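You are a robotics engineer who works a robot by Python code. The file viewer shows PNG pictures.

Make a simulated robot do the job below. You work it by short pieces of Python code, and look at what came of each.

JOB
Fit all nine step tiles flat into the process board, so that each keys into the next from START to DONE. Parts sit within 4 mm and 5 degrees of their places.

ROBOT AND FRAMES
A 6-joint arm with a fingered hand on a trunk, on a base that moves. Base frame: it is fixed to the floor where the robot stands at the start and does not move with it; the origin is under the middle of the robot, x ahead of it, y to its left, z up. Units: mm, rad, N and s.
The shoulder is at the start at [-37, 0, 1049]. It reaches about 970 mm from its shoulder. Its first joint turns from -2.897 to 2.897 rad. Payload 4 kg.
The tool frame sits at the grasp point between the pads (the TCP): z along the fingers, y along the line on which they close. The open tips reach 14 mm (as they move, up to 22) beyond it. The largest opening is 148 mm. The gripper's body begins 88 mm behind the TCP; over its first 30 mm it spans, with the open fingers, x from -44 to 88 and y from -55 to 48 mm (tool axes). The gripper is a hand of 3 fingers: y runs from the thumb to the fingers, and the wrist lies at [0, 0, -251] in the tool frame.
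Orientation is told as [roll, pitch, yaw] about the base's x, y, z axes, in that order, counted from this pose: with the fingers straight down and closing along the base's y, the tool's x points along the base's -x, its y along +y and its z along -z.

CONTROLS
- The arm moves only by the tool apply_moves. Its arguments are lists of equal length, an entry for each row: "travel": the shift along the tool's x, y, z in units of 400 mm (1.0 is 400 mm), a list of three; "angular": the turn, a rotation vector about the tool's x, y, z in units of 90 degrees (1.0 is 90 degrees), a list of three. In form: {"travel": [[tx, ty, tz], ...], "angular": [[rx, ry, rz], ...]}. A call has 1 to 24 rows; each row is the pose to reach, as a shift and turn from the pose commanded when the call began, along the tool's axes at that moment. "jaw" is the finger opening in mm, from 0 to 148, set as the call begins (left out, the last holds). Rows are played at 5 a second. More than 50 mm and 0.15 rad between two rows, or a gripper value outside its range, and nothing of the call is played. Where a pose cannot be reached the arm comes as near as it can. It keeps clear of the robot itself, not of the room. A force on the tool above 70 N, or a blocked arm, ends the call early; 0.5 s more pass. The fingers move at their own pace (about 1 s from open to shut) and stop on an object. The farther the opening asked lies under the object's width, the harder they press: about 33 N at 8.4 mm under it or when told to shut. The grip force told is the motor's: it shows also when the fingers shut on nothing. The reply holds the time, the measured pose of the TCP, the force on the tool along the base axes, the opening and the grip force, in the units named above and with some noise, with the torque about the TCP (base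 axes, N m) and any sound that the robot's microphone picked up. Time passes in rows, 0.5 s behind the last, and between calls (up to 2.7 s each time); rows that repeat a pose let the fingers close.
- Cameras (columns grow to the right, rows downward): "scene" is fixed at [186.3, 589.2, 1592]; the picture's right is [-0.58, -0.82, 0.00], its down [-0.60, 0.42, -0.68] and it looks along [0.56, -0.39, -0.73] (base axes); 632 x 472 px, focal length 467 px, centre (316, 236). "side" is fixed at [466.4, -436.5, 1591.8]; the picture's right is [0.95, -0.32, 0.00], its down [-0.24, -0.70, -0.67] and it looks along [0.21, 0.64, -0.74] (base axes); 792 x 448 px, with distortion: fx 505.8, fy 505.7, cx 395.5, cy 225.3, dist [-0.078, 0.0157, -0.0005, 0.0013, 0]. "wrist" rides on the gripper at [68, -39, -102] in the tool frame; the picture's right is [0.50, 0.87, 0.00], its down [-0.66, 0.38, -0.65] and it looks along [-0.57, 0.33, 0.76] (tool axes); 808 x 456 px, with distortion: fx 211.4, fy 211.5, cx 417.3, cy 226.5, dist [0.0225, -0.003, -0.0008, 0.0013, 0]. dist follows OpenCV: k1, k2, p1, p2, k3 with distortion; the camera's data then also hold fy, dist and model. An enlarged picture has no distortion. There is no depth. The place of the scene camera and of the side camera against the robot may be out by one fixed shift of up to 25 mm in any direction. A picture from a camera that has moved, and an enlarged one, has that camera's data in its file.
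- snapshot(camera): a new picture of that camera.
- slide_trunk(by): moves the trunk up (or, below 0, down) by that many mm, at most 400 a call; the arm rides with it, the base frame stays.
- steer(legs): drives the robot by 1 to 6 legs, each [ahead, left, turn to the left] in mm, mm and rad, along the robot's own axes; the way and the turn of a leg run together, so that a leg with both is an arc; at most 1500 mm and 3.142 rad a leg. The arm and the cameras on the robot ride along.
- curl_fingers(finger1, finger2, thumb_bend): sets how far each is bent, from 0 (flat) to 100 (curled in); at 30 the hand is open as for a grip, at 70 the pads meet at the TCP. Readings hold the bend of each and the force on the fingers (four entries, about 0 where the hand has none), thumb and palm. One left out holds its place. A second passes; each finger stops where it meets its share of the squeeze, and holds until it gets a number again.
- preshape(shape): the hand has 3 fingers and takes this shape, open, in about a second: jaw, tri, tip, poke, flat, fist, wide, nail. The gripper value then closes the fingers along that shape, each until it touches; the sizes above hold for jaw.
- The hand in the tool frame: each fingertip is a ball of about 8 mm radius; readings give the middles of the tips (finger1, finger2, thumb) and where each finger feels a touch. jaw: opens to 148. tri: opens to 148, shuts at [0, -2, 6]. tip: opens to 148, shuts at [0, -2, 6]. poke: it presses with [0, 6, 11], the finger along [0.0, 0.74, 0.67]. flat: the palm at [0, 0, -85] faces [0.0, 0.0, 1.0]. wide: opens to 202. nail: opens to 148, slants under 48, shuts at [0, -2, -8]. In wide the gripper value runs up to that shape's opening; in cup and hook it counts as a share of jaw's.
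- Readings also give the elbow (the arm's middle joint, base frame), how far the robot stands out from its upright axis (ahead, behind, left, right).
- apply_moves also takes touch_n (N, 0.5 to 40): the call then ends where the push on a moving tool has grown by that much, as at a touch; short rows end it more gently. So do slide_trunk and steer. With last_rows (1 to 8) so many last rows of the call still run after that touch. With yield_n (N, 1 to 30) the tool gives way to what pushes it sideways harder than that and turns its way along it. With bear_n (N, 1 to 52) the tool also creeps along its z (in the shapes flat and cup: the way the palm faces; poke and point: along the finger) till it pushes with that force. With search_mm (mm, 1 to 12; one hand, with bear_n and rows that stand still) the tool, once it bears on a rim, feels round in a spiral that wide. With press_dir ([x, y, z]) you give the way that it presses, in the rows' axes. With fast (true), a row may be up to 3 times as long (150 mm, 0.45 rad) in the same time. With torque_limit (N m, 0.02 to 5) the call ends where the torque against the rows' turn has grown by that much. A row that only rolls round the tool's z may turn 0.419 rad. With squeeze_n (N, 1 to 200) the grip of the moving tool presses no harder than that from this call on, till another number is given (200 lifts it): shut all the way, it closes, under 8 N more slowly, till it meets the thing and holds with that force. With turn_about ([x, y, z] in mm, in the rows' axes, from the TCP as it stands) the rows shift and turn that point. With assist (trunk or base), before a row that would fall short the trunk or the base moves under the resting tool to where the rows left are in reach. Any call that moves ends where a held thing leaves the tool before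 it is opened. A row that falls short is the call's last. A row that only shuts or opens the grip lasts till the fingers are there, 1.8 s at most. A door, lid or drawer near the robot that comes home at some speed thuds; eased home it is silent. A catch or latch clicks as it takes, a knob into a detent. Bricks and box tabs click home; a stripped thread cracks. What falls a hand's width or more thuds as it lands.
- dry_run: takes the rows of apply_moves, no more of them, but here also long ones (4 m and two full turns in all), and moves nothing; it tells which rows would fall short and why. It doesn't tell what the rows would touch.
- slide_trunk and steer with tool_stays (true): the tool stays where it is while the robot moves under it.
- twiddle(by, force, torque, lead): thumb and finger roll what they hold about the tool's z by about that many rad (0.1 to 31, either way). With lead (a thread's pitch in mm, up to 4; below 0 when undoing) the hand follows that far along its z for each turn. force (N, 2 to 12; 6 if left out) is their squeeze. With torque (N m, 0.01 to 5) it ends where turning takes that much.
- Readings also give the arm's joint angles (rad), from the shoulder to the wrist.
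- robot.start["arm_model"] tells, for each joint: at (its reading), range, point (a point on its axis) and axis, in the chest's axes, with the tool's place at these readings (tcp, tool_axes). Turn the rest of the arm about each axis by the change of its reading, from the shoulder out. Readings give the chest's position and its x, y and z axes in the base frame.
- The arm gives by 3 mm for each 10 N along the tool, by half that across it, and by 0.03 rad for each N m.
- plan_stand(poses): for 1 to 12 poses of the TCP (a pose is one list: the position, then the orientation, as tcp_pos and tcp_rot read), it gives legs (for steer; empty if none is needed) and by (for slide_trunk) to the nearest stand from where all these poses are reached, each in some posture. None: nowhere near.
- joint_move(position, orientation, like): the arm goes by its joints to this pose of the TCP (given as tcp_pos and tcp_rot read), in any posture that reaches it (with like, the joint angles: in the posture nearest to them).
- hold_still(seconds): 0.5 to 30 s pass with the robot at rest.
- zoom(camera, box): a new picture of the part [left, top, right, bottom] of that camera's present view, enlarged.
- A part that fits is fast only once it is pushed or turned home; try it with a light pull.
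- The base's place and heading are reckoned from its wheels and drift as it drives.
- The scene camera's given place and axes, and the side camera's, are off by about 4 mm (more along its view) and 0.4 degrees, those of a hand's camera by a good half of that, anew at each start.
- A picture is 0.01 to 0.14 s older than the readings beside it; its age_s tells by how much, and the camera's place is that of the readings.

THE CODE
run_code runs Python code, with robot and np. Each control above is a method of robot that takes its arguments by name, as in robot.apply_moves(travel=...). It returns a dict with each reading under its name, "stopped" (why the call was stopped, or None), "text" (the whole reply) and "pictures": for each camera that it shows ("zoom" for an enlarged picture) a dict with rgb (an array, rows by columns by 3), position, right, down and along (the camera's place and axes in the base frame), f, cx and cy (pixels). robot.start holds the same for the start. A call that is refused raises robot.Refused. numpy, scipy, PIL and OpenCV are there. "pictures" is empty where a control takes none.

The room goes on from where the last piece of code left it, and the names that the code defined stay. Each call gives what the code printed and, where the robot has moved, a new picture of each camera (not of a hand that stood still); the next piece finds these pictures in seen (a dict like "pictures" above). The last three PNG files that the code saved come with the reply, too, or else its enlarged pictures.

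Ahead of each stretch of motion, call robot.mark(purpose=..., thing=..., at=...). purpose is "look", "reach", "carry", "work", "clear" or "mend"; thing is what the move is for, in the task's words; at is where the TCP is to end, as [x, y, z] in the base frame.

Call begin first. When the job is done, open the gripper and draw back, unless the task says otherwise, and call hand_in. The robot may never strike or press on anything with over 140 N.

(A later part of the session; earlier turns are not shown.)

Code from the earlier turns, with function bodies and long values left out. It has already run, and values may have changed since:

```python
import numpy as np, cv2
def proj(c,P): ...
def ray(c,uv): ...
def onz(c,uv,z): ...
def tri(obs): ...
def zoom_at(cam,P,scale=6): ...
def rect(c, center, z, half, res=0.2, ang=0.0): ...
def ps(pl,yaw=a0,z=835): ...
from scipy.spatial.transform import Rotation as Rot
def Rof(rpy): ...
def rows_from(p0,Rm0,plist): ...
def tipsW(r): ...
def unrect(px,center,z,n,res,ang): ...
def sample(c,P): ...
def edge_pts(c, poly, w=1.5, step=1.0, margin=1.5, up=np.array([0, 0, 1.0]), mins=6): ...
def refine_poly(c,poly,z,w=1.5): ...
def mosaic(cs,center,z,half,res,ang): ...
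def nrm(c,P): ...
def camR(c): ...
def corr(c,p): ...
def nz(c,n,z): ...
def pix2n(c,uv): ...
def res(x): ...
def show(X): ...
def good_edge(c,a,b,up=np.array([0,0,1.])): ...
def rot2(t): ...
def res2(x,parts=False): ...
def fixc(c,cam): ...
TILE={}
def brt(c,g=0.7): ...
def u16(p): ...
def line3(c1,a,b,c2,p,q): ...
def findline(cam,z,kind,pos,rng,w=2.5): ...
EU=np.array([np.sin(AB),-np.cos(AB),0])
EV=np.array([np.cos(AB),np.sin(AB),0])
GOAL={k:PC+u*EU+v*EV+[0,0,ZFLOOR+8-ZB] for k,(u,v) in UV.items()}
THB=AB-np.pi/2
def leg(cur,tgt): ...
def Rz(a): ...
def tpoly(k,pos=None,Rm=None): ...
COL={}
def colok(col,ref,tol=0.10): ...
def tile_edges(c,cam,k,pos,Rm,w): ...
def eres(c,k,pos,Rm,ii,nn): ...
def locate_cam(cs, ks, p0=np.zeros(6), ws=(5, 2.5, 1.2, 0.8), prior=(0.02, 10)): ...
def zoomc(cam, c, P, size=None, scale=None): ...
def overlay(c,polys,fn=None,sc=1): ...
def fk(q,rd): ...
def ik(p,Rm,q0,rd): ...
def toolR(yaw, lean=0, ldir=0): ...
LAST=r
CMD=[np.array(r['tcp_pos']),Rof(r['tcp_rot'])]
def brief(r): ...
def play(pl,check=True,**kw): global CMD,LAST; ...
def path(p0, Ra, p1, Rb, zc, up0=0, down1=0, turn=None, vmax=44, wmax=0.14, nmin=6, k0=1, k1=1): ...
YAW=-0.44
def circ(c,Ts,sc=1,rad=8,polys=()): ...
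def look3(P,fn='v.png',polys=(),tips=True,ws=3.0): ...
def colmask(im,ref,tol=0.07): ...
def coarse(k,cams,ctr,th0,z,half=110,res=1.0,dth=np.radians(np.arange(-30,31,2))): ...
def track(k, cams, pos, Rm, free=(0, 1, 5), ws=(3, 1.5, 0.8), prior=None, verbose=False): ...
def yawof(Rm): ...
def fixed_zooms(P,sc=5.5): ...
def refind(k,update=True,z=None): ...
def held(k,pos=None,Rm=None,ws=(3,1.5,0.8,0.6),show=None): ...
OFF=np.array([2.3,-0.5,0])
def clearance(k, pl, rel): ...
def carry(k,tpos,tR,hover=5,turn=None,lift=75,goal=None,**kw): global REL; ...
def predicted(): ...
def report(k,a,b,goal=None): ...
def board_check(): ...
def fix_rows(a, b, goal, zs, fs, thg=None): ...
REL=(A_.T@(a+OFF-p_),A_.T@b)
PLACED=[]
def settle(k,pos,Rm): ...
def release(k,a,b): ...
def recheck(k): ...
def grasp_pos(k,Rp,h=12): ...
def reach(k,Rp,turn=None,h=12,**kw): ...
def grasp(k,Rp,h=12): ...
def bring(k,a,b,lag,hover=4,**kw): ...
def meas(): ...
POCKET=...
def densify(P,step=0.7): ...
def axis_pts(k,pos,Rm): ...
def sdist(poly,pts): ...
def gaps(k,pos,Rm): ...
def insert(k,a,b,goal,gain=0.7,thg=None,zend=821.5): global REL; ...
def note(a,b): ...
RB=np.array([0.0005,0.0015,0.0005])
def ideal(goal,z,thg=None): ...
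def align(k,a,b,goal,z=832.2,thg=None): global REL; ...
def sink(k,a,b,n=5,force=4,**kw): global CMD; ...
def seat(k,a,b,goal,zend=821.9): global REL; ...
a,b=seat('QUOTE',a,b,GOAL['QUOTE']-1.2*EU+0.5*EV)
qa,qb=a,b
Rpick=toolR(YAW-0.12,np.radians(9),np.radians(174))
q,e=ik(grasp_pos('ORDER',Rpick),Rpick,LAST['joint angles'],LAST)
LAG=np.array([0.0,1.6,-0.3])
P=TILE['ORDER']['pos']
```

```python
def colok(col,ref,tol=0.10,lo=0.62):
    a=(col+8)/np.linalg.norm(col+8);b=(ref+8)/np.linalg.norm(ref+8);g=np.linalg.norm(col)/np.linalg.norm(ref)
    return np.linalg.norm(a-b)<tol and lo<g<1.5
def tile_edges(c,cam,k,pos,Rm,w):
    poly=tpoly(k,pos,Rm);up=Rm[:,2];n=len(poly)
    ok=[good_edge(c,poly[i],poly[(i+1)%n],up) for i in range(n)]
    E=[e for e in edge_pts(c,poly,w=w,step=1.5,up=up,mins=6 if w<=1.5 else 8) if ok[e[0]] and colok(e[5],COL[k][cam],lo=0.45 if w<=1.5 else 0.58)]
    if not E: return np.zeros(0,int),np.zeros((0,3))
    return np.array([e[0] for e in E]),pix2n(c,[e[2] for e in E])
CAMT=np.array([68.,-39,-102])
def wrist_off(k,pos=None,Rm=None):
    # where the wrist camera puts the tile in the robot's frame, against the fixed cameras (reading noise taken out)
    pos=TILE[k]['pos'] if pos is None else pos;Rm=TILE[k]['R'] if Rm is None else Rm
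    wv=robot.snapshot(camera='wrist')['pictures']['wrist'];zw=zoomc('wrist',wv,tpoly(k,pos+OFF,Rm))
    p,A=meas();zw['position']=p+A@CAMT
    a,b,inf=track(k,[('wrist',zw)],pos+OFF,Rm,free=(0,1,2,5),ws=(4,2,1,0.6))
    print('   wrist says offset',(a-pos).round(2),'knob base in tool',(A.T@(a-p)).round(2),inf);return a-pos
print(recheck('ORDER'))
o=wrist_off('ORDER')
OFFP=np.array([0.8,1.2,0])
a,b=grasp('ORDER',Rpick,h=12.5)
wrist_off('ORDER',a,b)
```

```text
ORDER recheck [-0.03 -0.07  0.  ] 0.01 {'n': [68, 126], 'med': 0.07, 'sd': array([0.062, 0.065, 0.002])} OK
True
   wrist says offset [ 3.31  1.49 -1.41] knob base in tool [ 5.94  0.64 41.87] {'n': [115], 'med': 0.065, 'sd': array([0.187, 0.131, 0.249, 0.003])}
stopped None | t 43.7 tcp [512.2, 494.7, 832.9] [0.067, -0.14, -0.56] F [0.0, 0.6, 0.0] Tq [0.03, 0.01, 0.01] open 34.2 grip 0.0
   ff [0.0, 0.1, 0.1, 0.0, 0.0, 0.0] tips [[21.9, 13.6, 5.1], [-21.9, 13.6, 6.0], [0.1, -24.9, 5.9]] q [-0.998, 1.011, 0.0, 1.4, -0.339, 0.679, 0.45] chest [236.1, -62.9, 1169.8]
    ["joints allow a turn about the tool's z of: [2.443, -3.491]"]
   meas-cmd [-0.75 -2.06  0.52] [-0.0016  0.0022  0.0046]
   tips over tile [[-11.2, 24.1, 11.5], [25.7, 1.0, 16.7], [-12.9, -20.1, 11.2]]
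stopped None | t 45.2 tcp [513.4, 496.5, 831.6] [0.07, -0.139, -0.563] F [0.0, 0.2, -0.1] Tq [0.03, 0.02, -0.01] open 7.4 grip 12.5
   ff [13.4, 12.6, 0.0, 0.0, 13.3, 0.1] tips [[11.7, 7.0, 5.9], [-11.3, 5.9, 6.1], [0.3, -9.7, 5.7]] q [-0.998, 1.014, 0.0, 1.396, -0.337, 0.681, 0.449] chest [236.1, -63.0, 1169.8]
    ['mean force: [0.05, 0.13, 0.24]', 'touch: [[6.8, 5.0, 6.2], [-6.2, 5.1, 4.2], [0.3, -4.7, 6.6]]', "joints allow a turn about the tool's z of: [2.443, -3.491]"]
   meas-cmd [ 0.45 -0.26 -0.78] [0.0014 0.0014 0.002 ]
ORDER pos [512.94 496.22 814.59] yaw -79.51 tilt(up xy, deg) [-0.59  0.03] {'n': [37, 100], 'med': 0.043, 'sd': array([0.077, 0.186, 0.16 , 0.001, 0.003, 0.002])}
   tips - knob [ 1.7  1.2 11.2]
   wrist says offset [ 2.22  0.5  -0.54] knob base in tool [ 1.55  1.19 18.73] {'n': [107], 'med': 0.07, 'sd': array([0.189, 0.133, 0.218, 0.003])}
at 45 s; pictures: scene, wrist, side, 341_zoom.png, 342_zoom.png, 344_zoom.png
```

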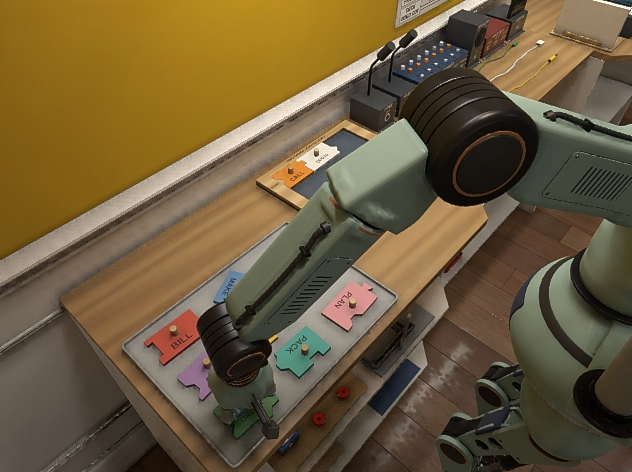

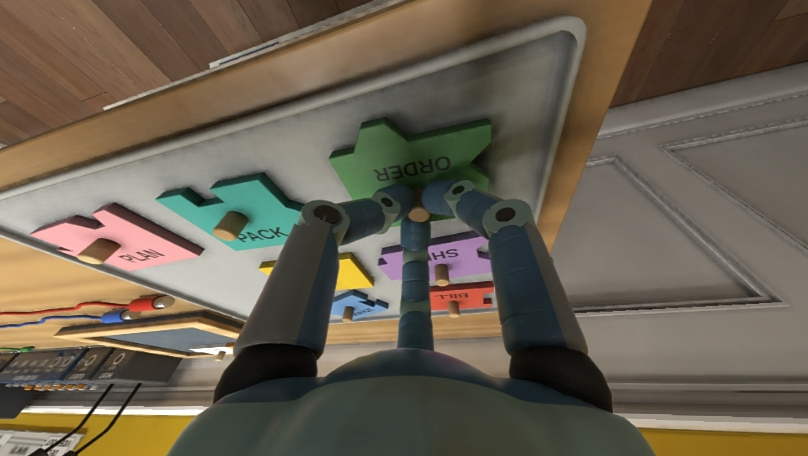

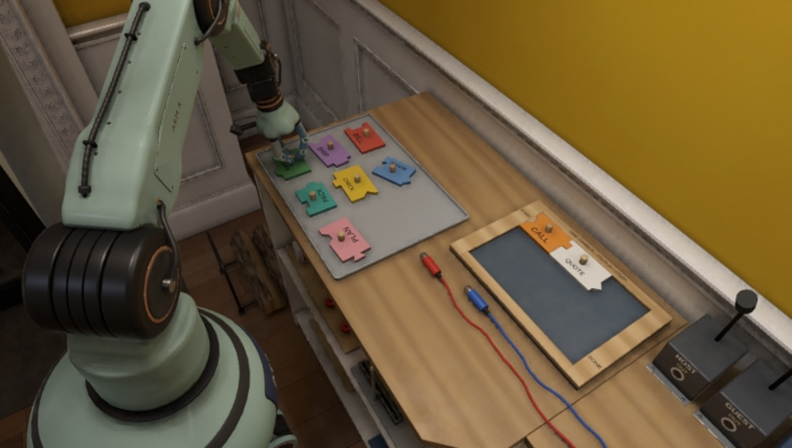

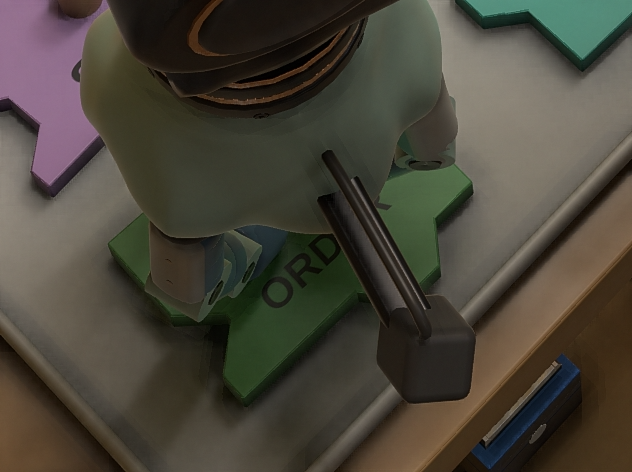

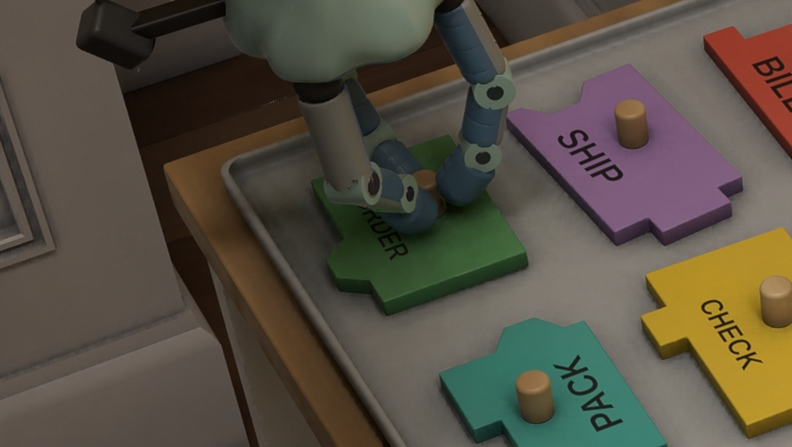

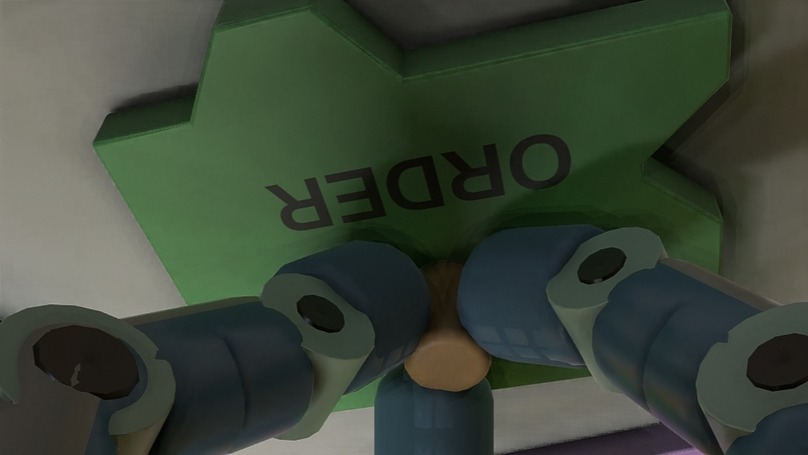

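```python
def gaps_fast(k,pts_local,pos,th,nb):
    pts=pos[:2]+pts_local@rot2(th).T
    g=[sdist(POCKET,pts).min()]+[-sdist(P,pts).max() for P in nb];return min(g)
def best_goal(k,reg=0.05,lim=1.6,pref=(0,0)):
    pl_=densify(np.c_[TILE[k]['L'],np.zeros(len(TILE[k]['L']))],1.5)[:,:2]
    nb=[tpoly(j) for j in PLACED if j!=k and np.linalg.norm(TILE[j]['pos']-GOAL[k])<135]
    best=None
    for u in np.arange(-lim,lim+.01,.2):
        for v in np.arange(-lim,lim+.01,.2):
            g=gaps_fast(k,pl_,GOAL[k]+u*EU+v*EV,THB,nb);s=min(g,1.6)-reg*np.hypot(u-pref[0],v-pref[1])
            if best is None or s>best[0]:best=(s,g,u,v)
    print(k,'best goal u %.1f v %.1f gap %.2f'%(best[2],best[3],best[1]));return GOAL[k]+best[2]*EU+best[3]*EV
G=best_goal('ORDER')
HIST=[]
a,b=bring('ORDER',a,b,lag=LAG+[3,-1.6,-0.2],goal=G,hover=4,vmax=48);note(a,b)
print(gaps('ORDER',a,b));board_check();recheck('QUOTE')
_=look3(a+[0,0,5],polys=[tpoly('ORDER',a,b),tpoly('QUOTE')],tips=False)
```

```text
ORDER best goal u -0.4 v -0.2 gap 1.08
21 rows; clearance (np.float64(17.9), 'QUOTE') top 901.0
stopped None | t 49.8 tcp [1009.5, -84.4, 852.2] [0.065, -0.136, -0.517] F [0.2, 0.1, 0.3] Tq [0.01, -0.01, 0.0] open 8.1 grip 12.3
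   ff [13.1, 13.4, 0.1, 0.0, 11.0, 0.0] tips [[12.5, 7.1, 5.9], [-11.3, 5.9, 6.1], [-0.6, -9.3, 5.2]] q [0.241, 1.316, 0.0, 0.586, 0.014, 1.021, -1.098] chest [236.2, -63.0, 1169.9]
    ['touch: [[7.6, 5.3, 6.2], [-5.4, 5.4, 4.2], [0.0, -3.6, 4.6]]', "joints allow a turn about the tool's z of: [4.014, -1.92]"]
   meas-cmd [-1.35 -1.49 -0.42] [-0.0014 -0.0038 -0.0037]
ORDER pos [1007.87  -80.33  835.39] yaw -76.87 tilt(up xy, deg) [-2.66  1.19] {'n': [155, 113], 'med': 0.047, 'sd': array([0.117, 0.088, 0.106, 0.002, 0.001, 0.002])}
   off its place: u -1.71 v 0.37 z 13.09 yaw -0.28 deg
   pred-actual [ 2.85 -3.07 -0.58]
{'rim': 0.09, 'QUOTE': -0.07}
board shift u,v: [(0.03, 0.03), (-0.01, 0.01), (-0.0, 0.12), (0.02, 0.0), (-0.06, 0.01)]
QUOTE recheck [-0.01  0.    0.  ] -0.03 {'n': [231, 173], 'med': 0.053, 'sd': array([0.034, 0.053, 0.001])} OK
at 50 s; pictures: scene, wrist, side, v.png
```

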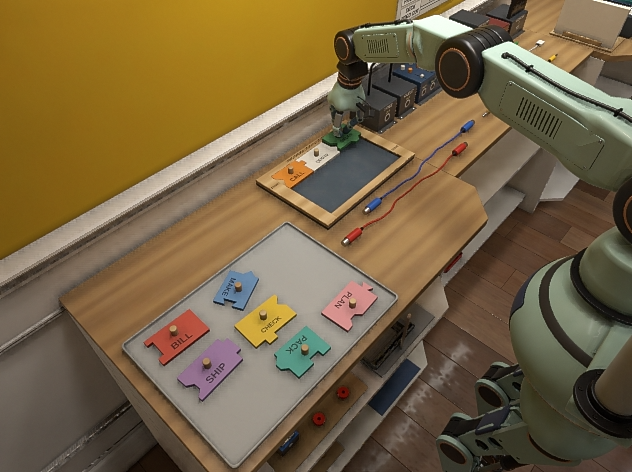

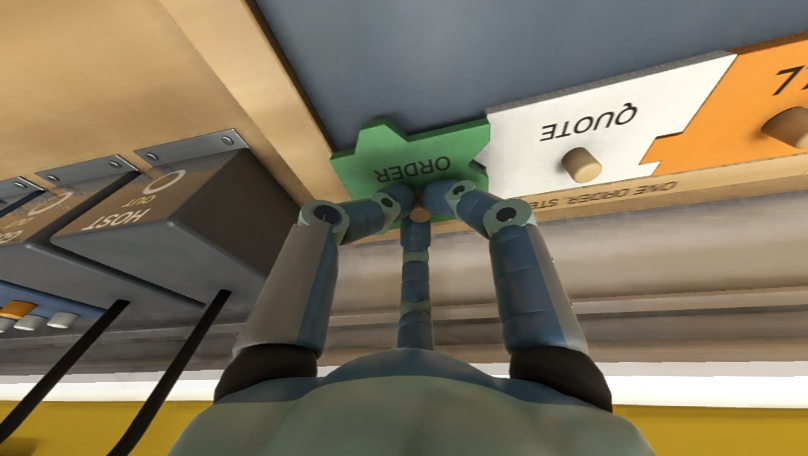

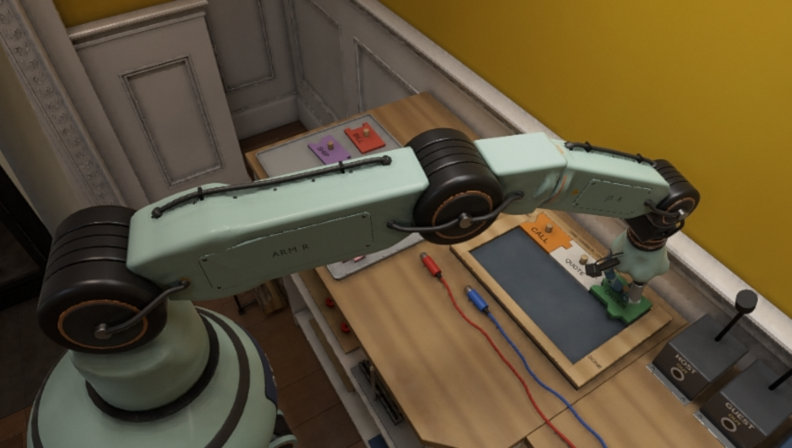

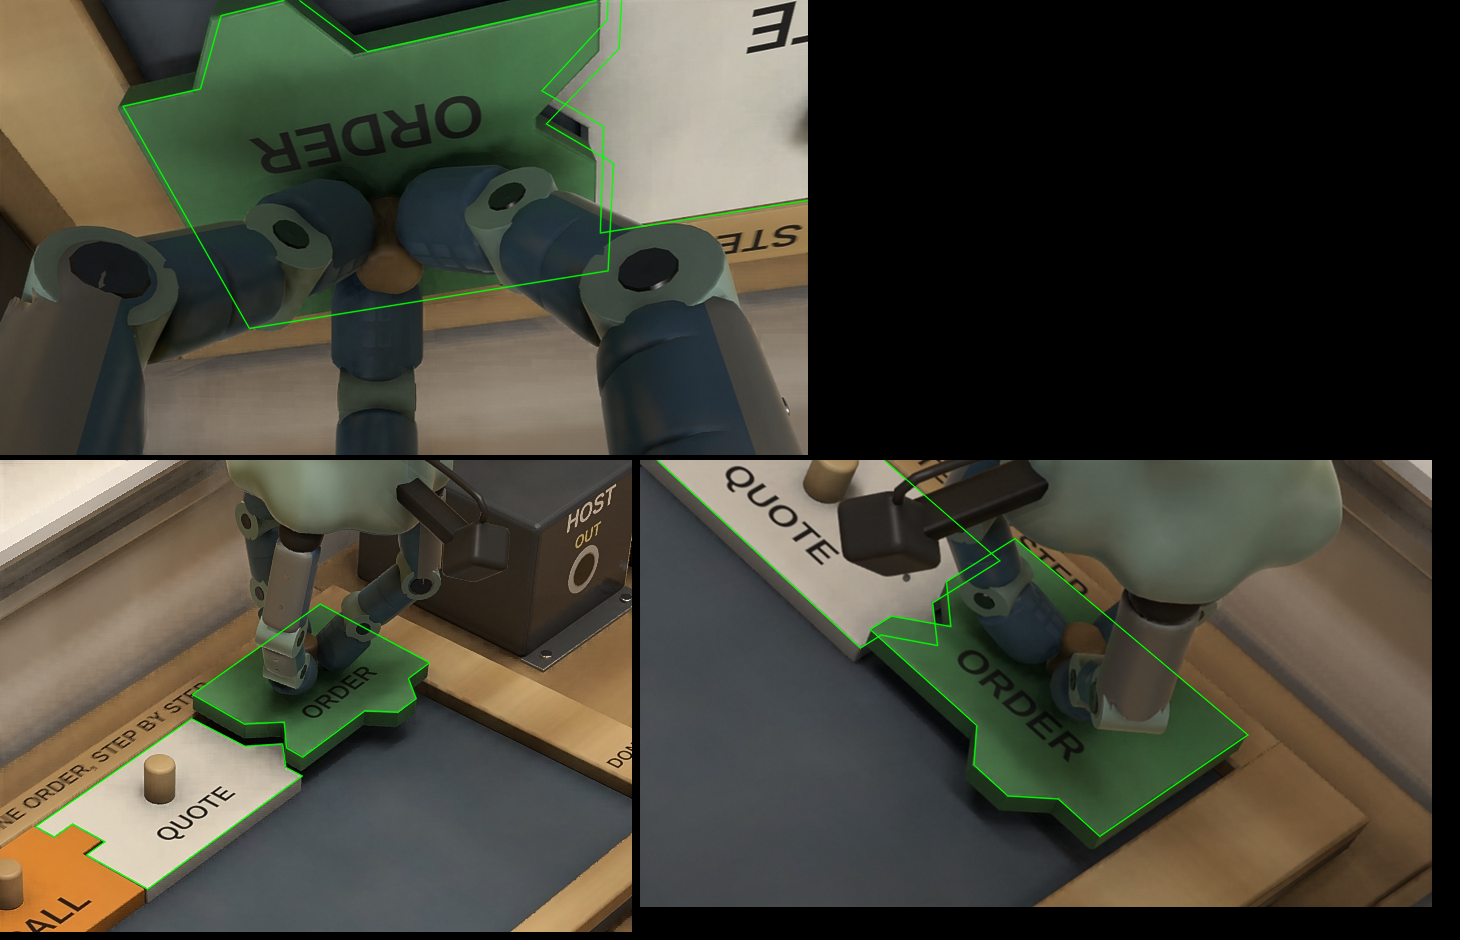

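```python
def ideal(goal,z,Rt=None):
    Rt=Rz(THB) if Rt is None else Rt
    w=np.array([0.75**(len(HIST)-1-i) for i in range(len(HIST))]);w/=w.sum()
    relR=Rot.from_matrix(np.array([A.T@b for p,A,a,b in HIST])).mean(w).as_matrix()
    A=Rt@relR.T
    off=sum(wi*(a-p+(A-Ah)@np.array([0,0,17.])) for wi,(p,Ah,a,b) in zip(w,HIST))
    # goal is where the underside is to be
    return np.r_[goal[:2]+8*Rt[:2,2],z]-off,Rot.from_rotvec(-RB).as_matrix()@A
def align(k,a,b,goal,z=832.2,Rt=None,rows=1):
    global REL
    Rt=Rz(THB) if Rt is None else Rt
    p_,A_=meas();REL=(A_.T@(a+OFF-p_),A_.T@b)
    p,A=ideal(goal,z,Rt)
    e=np.degrees(Rot.from_matrix(Rt@b.T).as_rotvec())
    if abs(e[2])<0.22 and np.hypot(*e[:2])<0.8:
        p=p+(A-CMD[1])@np.array([0,0,17.])*0;A=CMD[1]
    robot.mark(purpose='carry',thing=k+' tile',at=(CMD[0]-[0,0,a[2]-822.3]).round(0).tolist())
    rv=Rot.from_matrix(A@CMD[1].T).as_rotvec()
    pl=[(CMD[0]+(p-CMD[0])*f,Rot.from_rotvec(rv*f).as_matrix()@CMD[1]) for f in np.linspace(0,1,rows+1)[1:]]
    play(pl,touch_n=4)
    a,b,cz=held(k,*predicted());report(k,a,b);note(a,b);print('   gaps',gaps(k,a,b));return a,b
for tv in (0,0.8,1.2,1.6):
    Rt=Rot.from_rotvec(np.radians(tv)*EU).as_matrix()@Rz(THB)
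    p,A=ideal(G,822,Rt);tr,an=rows_from(CMD[0],CMD[1],[(p,A)])
    print(tv,np.degrees(Rt[:2,2]).round(2),ik(p,A,LAST['joint angles'],LAST),robot.dry_run(travel=tr,angular=an)['text'][:60])
```

```text
0 [0. 0.] (array([ 0.2478,  1.5108,  0.    ,  0.2106,  0.0333,  1.2462, -1.109 ]), np.float64(0.43313182458495825)) every row is in reach
fingertips at the last pose, as now be
0.8 [-0.78 -0.19] (array([ 0.2492,  1.4236,  0.    ,  0.3945,  0.0392,  1.1371, -1.1156]), np.float64(2.3895567185941155e-13)) every row is in reach
fingertips at the last pose, as now be
1.2 [-1.17 -0.28] (array([ 0.2499,  1.4011,  0.    ,  0.4425,  0.042 ,  1.1049, -1.1184]), np.float64(1.9861432957956686e-13)) every row is in reach
fingertips at the last pose, as now be
1.6 [-1.56 -0.37] (array([ 0.2506,  1.3827,  0.    ,  0.4821,  0.0449,  1.077 , -1.1212]), np.float64(1.2283473132072723e-11)) every row is in reach
fingertips at the last pose, as now be
at 50 s; pictures: scene, wrist, side
```

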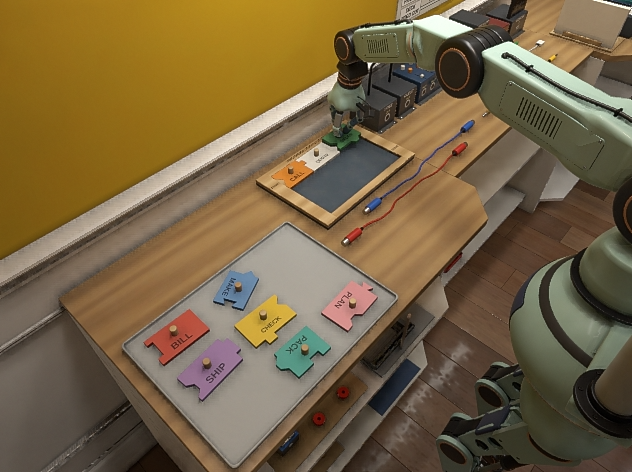

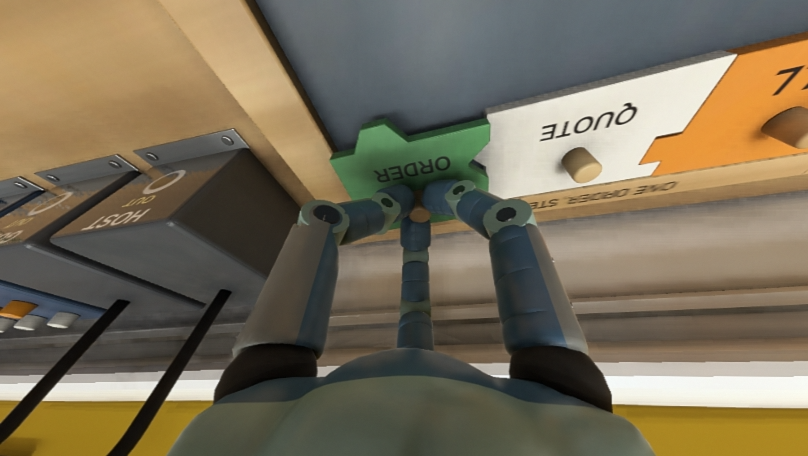

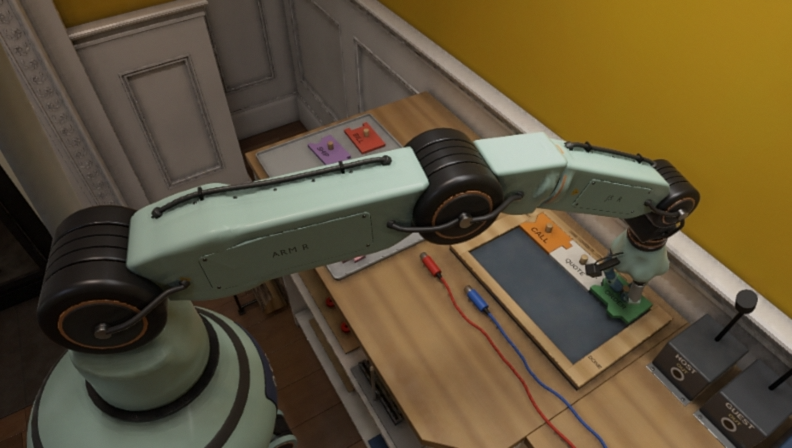

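```python
Rt=Rot.from_rotvec(np.radians(1.6)*EU).as_matrix()@Rz(THB)
a,b=align('ORDER',a,b,G-0.1*EV,z=833,Rt=Rt,rows=2)
if min(gaps('ORDER',a,b).values())>0.4:
    a,b=sink('ORDER',a,b,n=6,force=5)
_=look3(a+[0,0,5],polys=[tpoly('ORDER',a,b),tpoly('QUOTE')],tips=False)
```

```text
stopped None | t 50.7 tcp [1010.2, -86.7, 849.9] [0.083, -0.112, -0.512] F [0.5, 1.3, 0.2] Tq [0.01, 0.04, 0.01] open 8.1 grip 12.4
   ff [13.0, 13.4, 0.0, 0.1, 10.9, 0.1] tips [[12.5, 7.1, 5.9], [-11.3, 5.9, 6.1], [-0.6, -9.3, 5.2]] q [0.251, 1.344, 0.0, 0.532, 0.047, 1.061, -1.126] chest [236.2, -62.9, 1169.9]
    ['touch: [[6.9, 4.8, 6.1], [-6.3, 4.9, 5.3], [0.1, -4.0, 4.4]]', "joints allow a turn about the tool's z of: [4.014, -1.745]"]
   meas-cmd [-0.41 -1.85 -0.38] [ 0.0009 -0.0058  0.0029]
ORDER pos [1007.56  -81.12  833.43] yaw -76.51 tilt(up xy, deg) [-2.09 -0.25] {'n': [151, 115], 'med': 0.058, 'sd': array([0.126, 0.097, 0.115, 0.002, 0.002, 0.002])}
   off its place: u -1.01 v -0.11 z 11.13 yaw 0.07 deg
   gaps {'rim': 0.76, 'QUOTE': 0.92}
stopped None | t 52.2 tcp [1011.0, -85.9, 839.4] [0.083, -0.112, -0.512] F [-0.8, -0.4, 2.7] Tq [0.02, 0.05, 0.02] open 8.1 grip 12.7
   ff [13.7, 13.2, 0.0, 0.1, 10.4, 0.1] tips [[12.5, 7.1, 5.9], [-11.3, 5.9, 6.1], [-0.6, -9.3, 5.2]] q [0.253, 1.374, 0.0, 0.504, 0.047, 1.059, -1.127] chest [235.9, -63.0, 1169.9]
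    ['mean force: [0.12, -0.03, 0.11]', 'touch: [[6.8, 4.9, 6.0], [-6.3, 5.1, 5.3], [0.5, -3.7, 5.1]]', "joints allow a turn about the tool's z of: [4.014, -1.745]"]
   meas-cmd [  0.39  -1.05 -10.88] [ 0.0009 -0.0058  0.0029]
ORDER pos [1007.5   -81.44  822.19] yaw -76.17 tilt(up xy, deg) [-0.09  0.15] {'n': [132, 105], 'med': 0.051, 'sd': array([0.136, 0.102, 0.135, 0.003, 0.002, 0.002])}
   off its place: u -0.71 v -0.25 z -0.11 yaw 0.42 deg
   gaps {'rim': 0.89, 'QUOTE': 0.78}
at 52 s; pictures: scene, wrist, side, v.png
```

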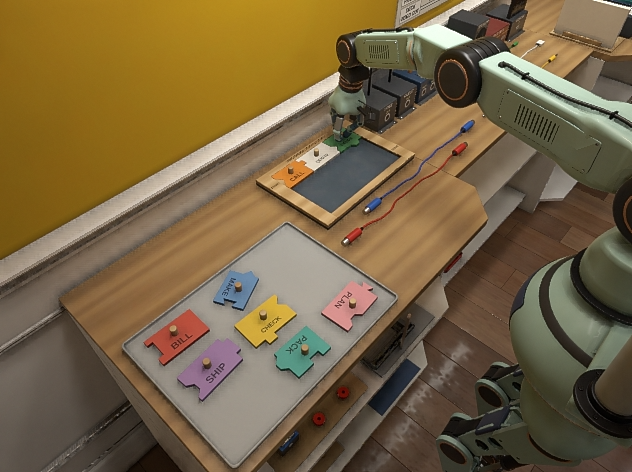

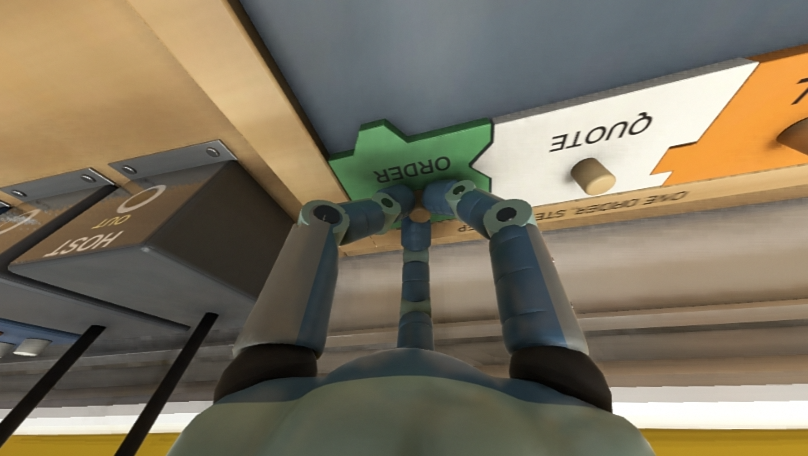

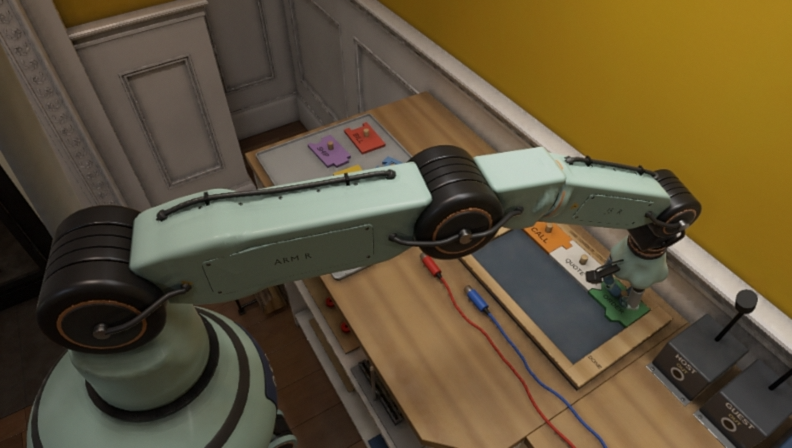

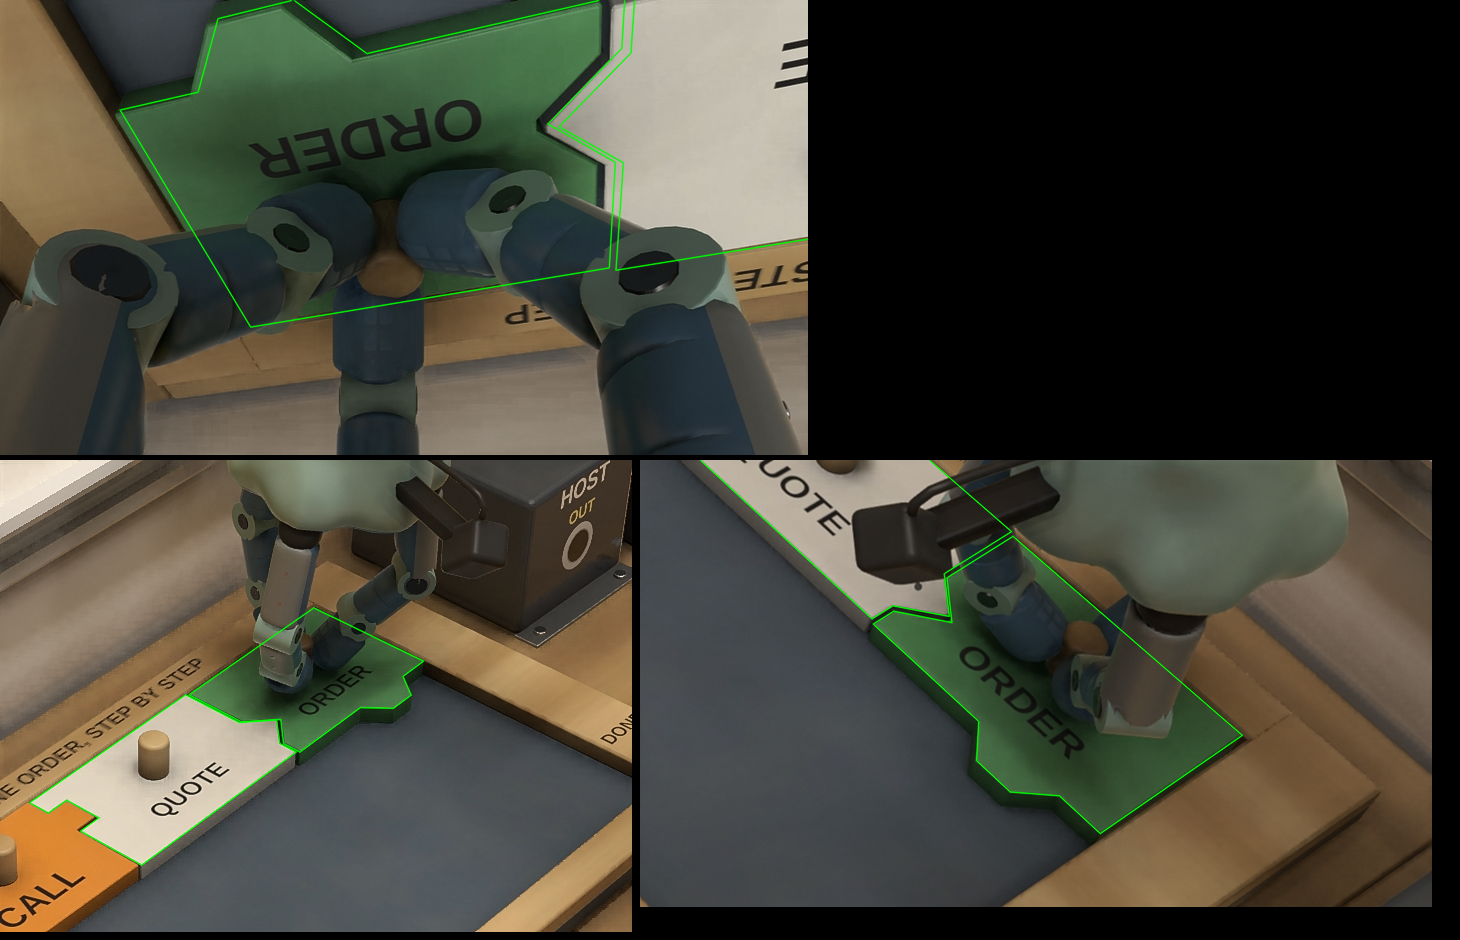

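```python
release('ORDER',a,b);qa,qb=a,b
assert recheck('PLAN')
OFFP=np.array([2.2,-0.5,0])
Rpick=toolR(1.1)
r=reach('PLAN',Rpick,h=11.7)
settle('ORDER',qa,qb)
ok=recheck('PLAN');wrist_off('PLAN')
P=TILE['PLAN']['pos'];_=look3(P+[0,0,15],polys=[tpoly('PLAN')])
```

```text
stopped None | t 54.7 tcp [1009.6, -86.4, 859.3] [0.083, -0.111, -0.512] F [0.4, 0.4, 0.2] Tq [0.01, -0.02, 0.0] open 35.1 grip 0.1
   ff [0.0, 0.0, 0.0, 0.0, 0.0, 0.0] tips [[21.9, 13.5, 4.9], [-21.6, 12.8, 6.0], [0.5, -25.4, 6.0]] q [0.253, 1.323, 0.0, 0.55, 0.047, 1.066, -1.127] chest [236.1, -63.0, 1169.8]
    ["joints allow a turn about the tool's z of: [4.014, -1.745]"]
   meas-cmd [-1.01 -1.55 -1.74] [ 0.0014 -0.005   0.0029]
PLAN recheck [-0.04  0.03  0.  ] 0.01 {'n': [229], 'med': 0.091, 'sd': array([0.055, 0.077, 0.002])} OK
17 rows, top 891.0
stopped None | t 58.5 tcp [563.2, 224.9, 850.6] [0.002, -0.002, 1.101] F [0.2, -0.2, 1.0] Tq [0.0, 0.0, 0.02] open 35.1 grip 0.0
   ff [0.0, 0.1, 0.1, 0.0, 0.1, 0.0] tips [[21.9, 13.5, 4.9], [-21.6, 12.8, 6.0], [0.5, -25.4, 6.0]] q [-0.55, 0.661, 0.0, 2.135, -0.133, 0.286, -1.789] chest [236.3, -62.9, 1169.9]
    ["joints allow a turn about the tool's z of: [4.712, -1.222]"]
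   meas-cmd [ 0.71 -2.17 -3.34] [0.0027 0.0009 0.001 ]
ORDER at rest z 822.18 tilt [-0.02  0.15] {'n': [170, 143], 'med': 0.046, 'sd': array([0.095, 0.078, 0.09 , 0.002, 0.001, 0.002])}
   off its place: u -0.73 v -0.28 z -0.12 yaw 0.39 deg
PLAN recheck [ 0.08 -0.03  0.  ] 0.15 {'n': [162, 147], 'med': 0.147, 'sd': array([0.057, 0.08 , 0.001])} OK
   wrist says offset [2.78 0.07 0.34] knob base in tool [-2.13 -0.   39.66] {'n': [127], 'med': 0.079, 'sd': array([0.082, 0.275, 0.287, 0.002])}
at 58 s; pictures: scene, wrist, side, v.png
```

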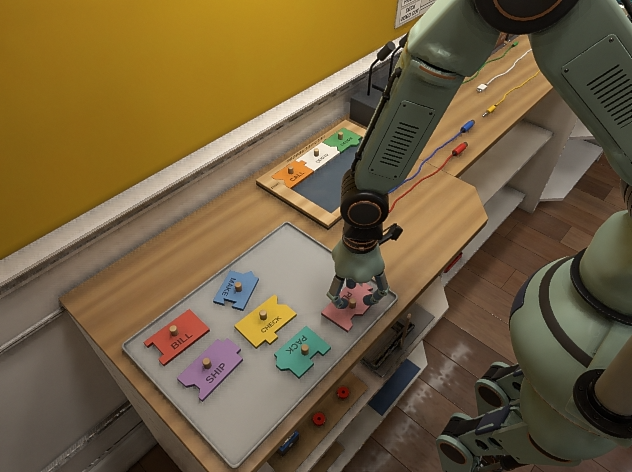

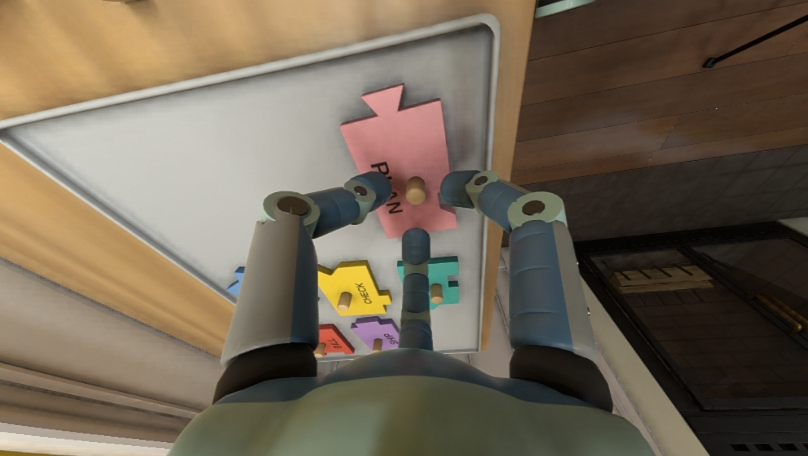

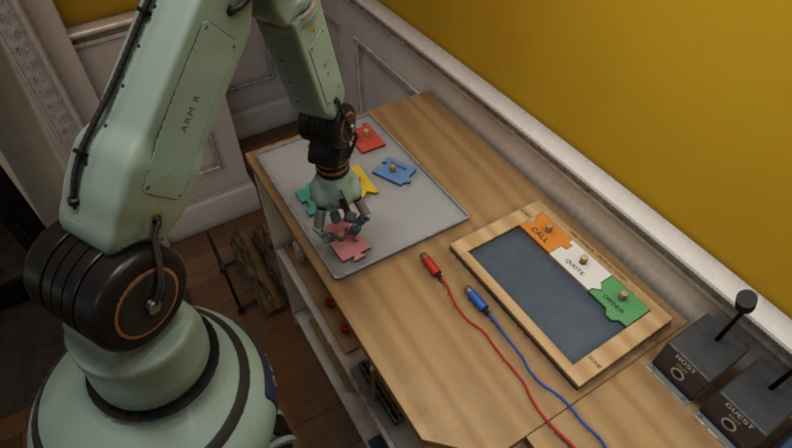

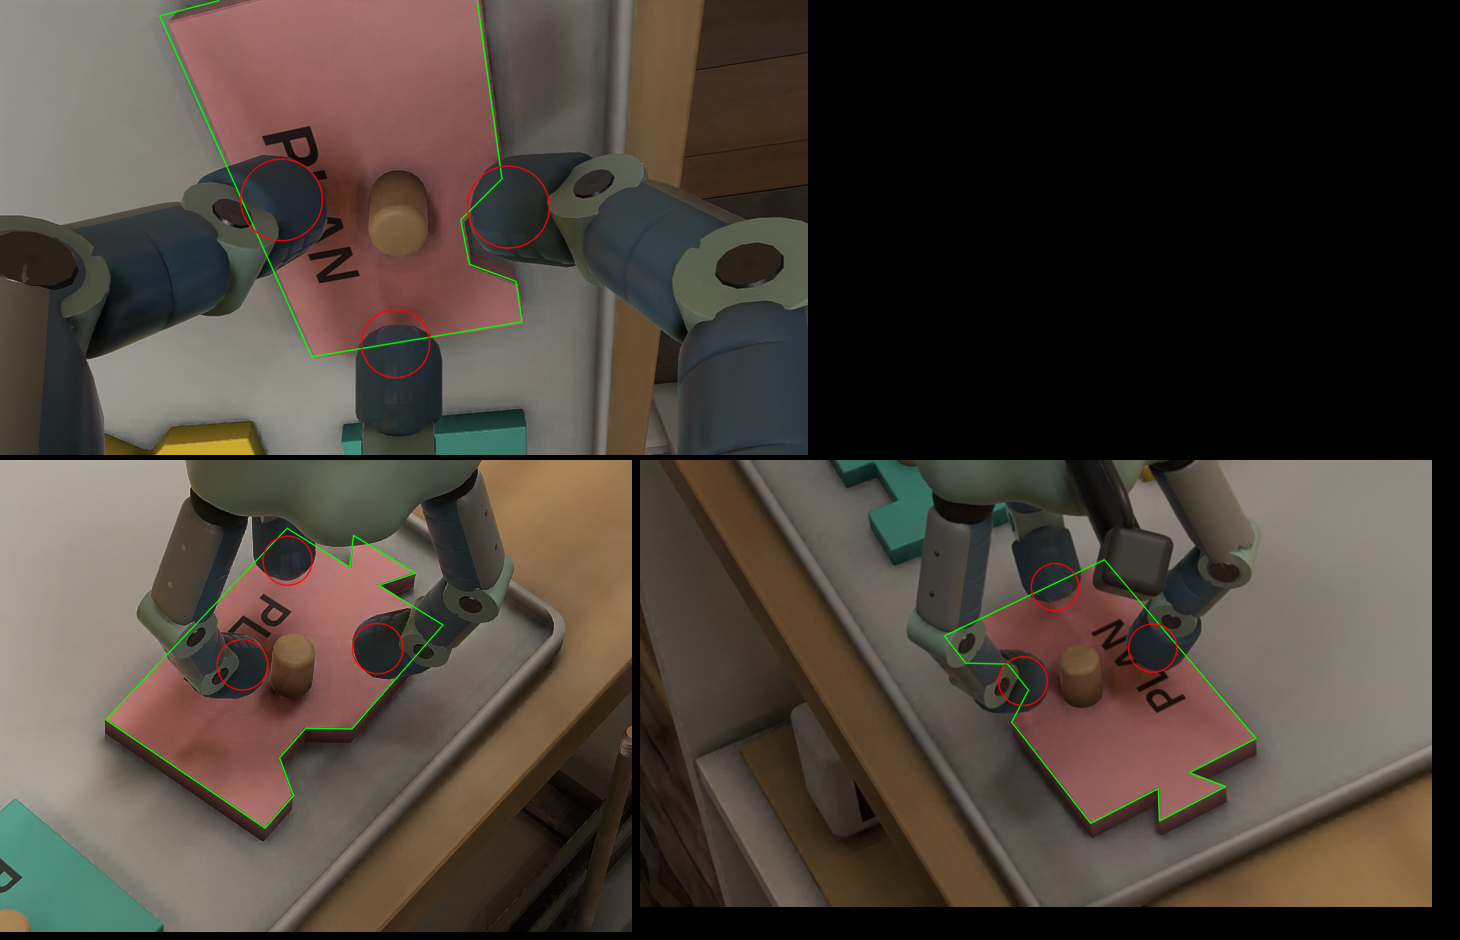

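```python
def cam_tcp():
    c=robot.snapshot(camera='wrist')['pictures']['wrist'];return c['position']-Rof(LAST['tcp_rot'])@CAMT
for i in range(3): print(cam_tcp())
print('fk',fk(LAST['joint angles'],LAST)[0],'reading',LAST['tcp_pos'],'cmd-lag',CMD[0]-LAG)
s=robot.snapshot(camera='wrist');print(s['text'],s.keys())
```

```text
[561.0195 226.6624 852.6144]
[561.0195 226.6624 852.6144]
[561.0195 226.6624 852.6144]
fk [562.3682 225.9834 852.2995] reading [563.2, 224.9, 850.6] cmd-lag [562.4945 225.4699 854.2356]
taken dict_keys(['stopped', 'text', 'taken', 'pictures'])
at 58 s; pictures: none, as the robot has not moved
```

```python
def anchor(g=0.75):
    est=(2*fk(LAST['joint angles'],LAST)[0]+cam_tcp()+np.array(LAST['tcp_pos']))/4
    d=est+LAG-CMD[0];d=d*np.array([.4,.4,g]);CMD[0]=CMD[0]+d;print('   anchor',d.round(2))
anchor()
a,b=grasp('PLAN',Rpick,h=11.7)
G=best_goal('PLAN',lim=1.2,reg=0.3)
HIST=[]
turn=(THB-yawof(b))%(2*np.pi)-2*np.pi;print(np.degrees(turn))
a,b=bring('PLAN',a,b,lag=LAG+[2.3,-2,-0.3],goal=G,hover=4,turn=turn,wmax=0.2);note(a,b)
print(gaps('PLAN',a,b));board_check();recheck('ORDER')
_=look3(a+[0,0,5],polys=[tpoly('PLAN',a,b),tpoly('ORDER')],tips=False)
```

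```text
anchor [-0.1   0.16 -1.71]
stopped None | t 59.5 tcp [562.5, 226.3, 831.4] [0.002, -0.002, 1.101] F [-0.4, -1.1, -0.2] Tq [-0.01, -0.01, -0.01] open 35.1 grip 0.1
   ff [0.0, 0.0, 0.1, 0.0, 0.0, 0.1] tips [[21.9, 13.5, 4.9], [-21.6, 12.8, 6.0], [0.5, -25.4, 6.0]] q [-0.552, 0.717, 0.0, 2.119, -0.15, 0.246, -1.77] chest [236.1, -63.0, 1169.8]
    ["joints allow a turn about the tool's z of: [4.712, -1.222]"]
   meas-cmd [-0.07 -2.34 -0.24] [0.0027 0.0009 0.001 ]
   tips over tile [[-20.1, -14.5, 12.2], [0.2, 24.0, 11.2], [24.3, -13.0, 11.1]]
stopped None | t 61.1 tcp [562.4, 226.2, 831.5] [0.002, -0.002, 1.101] F [0.1, 0.2, 0.2] Tq [-0.02, 0.01, 0.01] open 7.4 grip 12.7
   ff [13.8, 13.5, 0.0, 0.1, 13.1, 0.1] tips [[12.0, 5.7, 5.0], [-11.4, 5.5, 6.1], [0.5, -10.6, 5.9]] q [-0.552, 0.717, 0.0, 2.121, -0.15, 0.246, -1.77] chest [236.1, -63.0, 1169.8]
    ['mean force: [0.24, -0.15, 0.28]', 'touch: [[7.5, 4.1, 6.4], [-5.9, 5.6, 5.4], [0.4, -4.5, 6.3]]', "joints allow a turn about the tool's z of: [4.712, -1.222]"]
   meas-cmd [-0.17 -2.44 -0.14] [0.0027 0.0009 0.001 ]
PLAN pos [557.9  227.53 814.87] yaw 107.75 tilt(up xy, deg) [0.35 1.22] {'n': [97, 116], 'med': 0.059, 'sd': array([0.087, 0.094, 0.105, 0.003, 0.004, 0.002])}
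   tips - knob [ 4.2 -1.6 11. ]
PLAN best goal u -0.2 v -1.0 gap 1.34
-184.33549477056002
21 rows; clearance (1000000000.0, None) top 900.0
would fall short: row 19, 20, 21 (row 19: joint 6 at its end (1 is at the shoulder); short by 11.0 mm and 2.775 rad; another posture of the arm reaches the last pose; with assist the robot looks for a place from which the rows are in reach)
fingertips at the last pose, as now bent (base frame): [[955.0, -88.0, 847.0], [943.0, -107.0, 846.0], [935.0, -90.0, 846.0]]
Traceback (most recent call last):
  File "code47", line 9, in <module>
    a,b=bring('PLAN',a,b,lag=LAG+[2.3,-2,-0.3],goal=G,hover=4,turn=turn,wmax=0.2);note(a,b)
        ~~~~~^^^^^^^^^^^^^^^^^^^^^^^^^^^^^^^^^^^^^^^^^^^^^^^^^^^^^^^^^^^^^^^^^^^^
  File "code33", line 15, in bring
    play(pl,**({'fast':True} if kw.get('wmax',0)>0.15 else {}))
    ~~~~^^^^^^^^^^^^^^^^^^^^^^^^^^^^^^^^^^^^^^^^^^^^^^^^^^^^^^^
  File "code22", line 14, in play
    if 'every row' not in d['text']: print(d['text']);raise RuntimeError('short')
                                                      ^^^^^^^^^^^^^^^^^^^^^^^^^^^
RuntimeError: short
at 61 s; pictures: scene, wrist, side, 407_zoom.png, 408_zoom.png
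```

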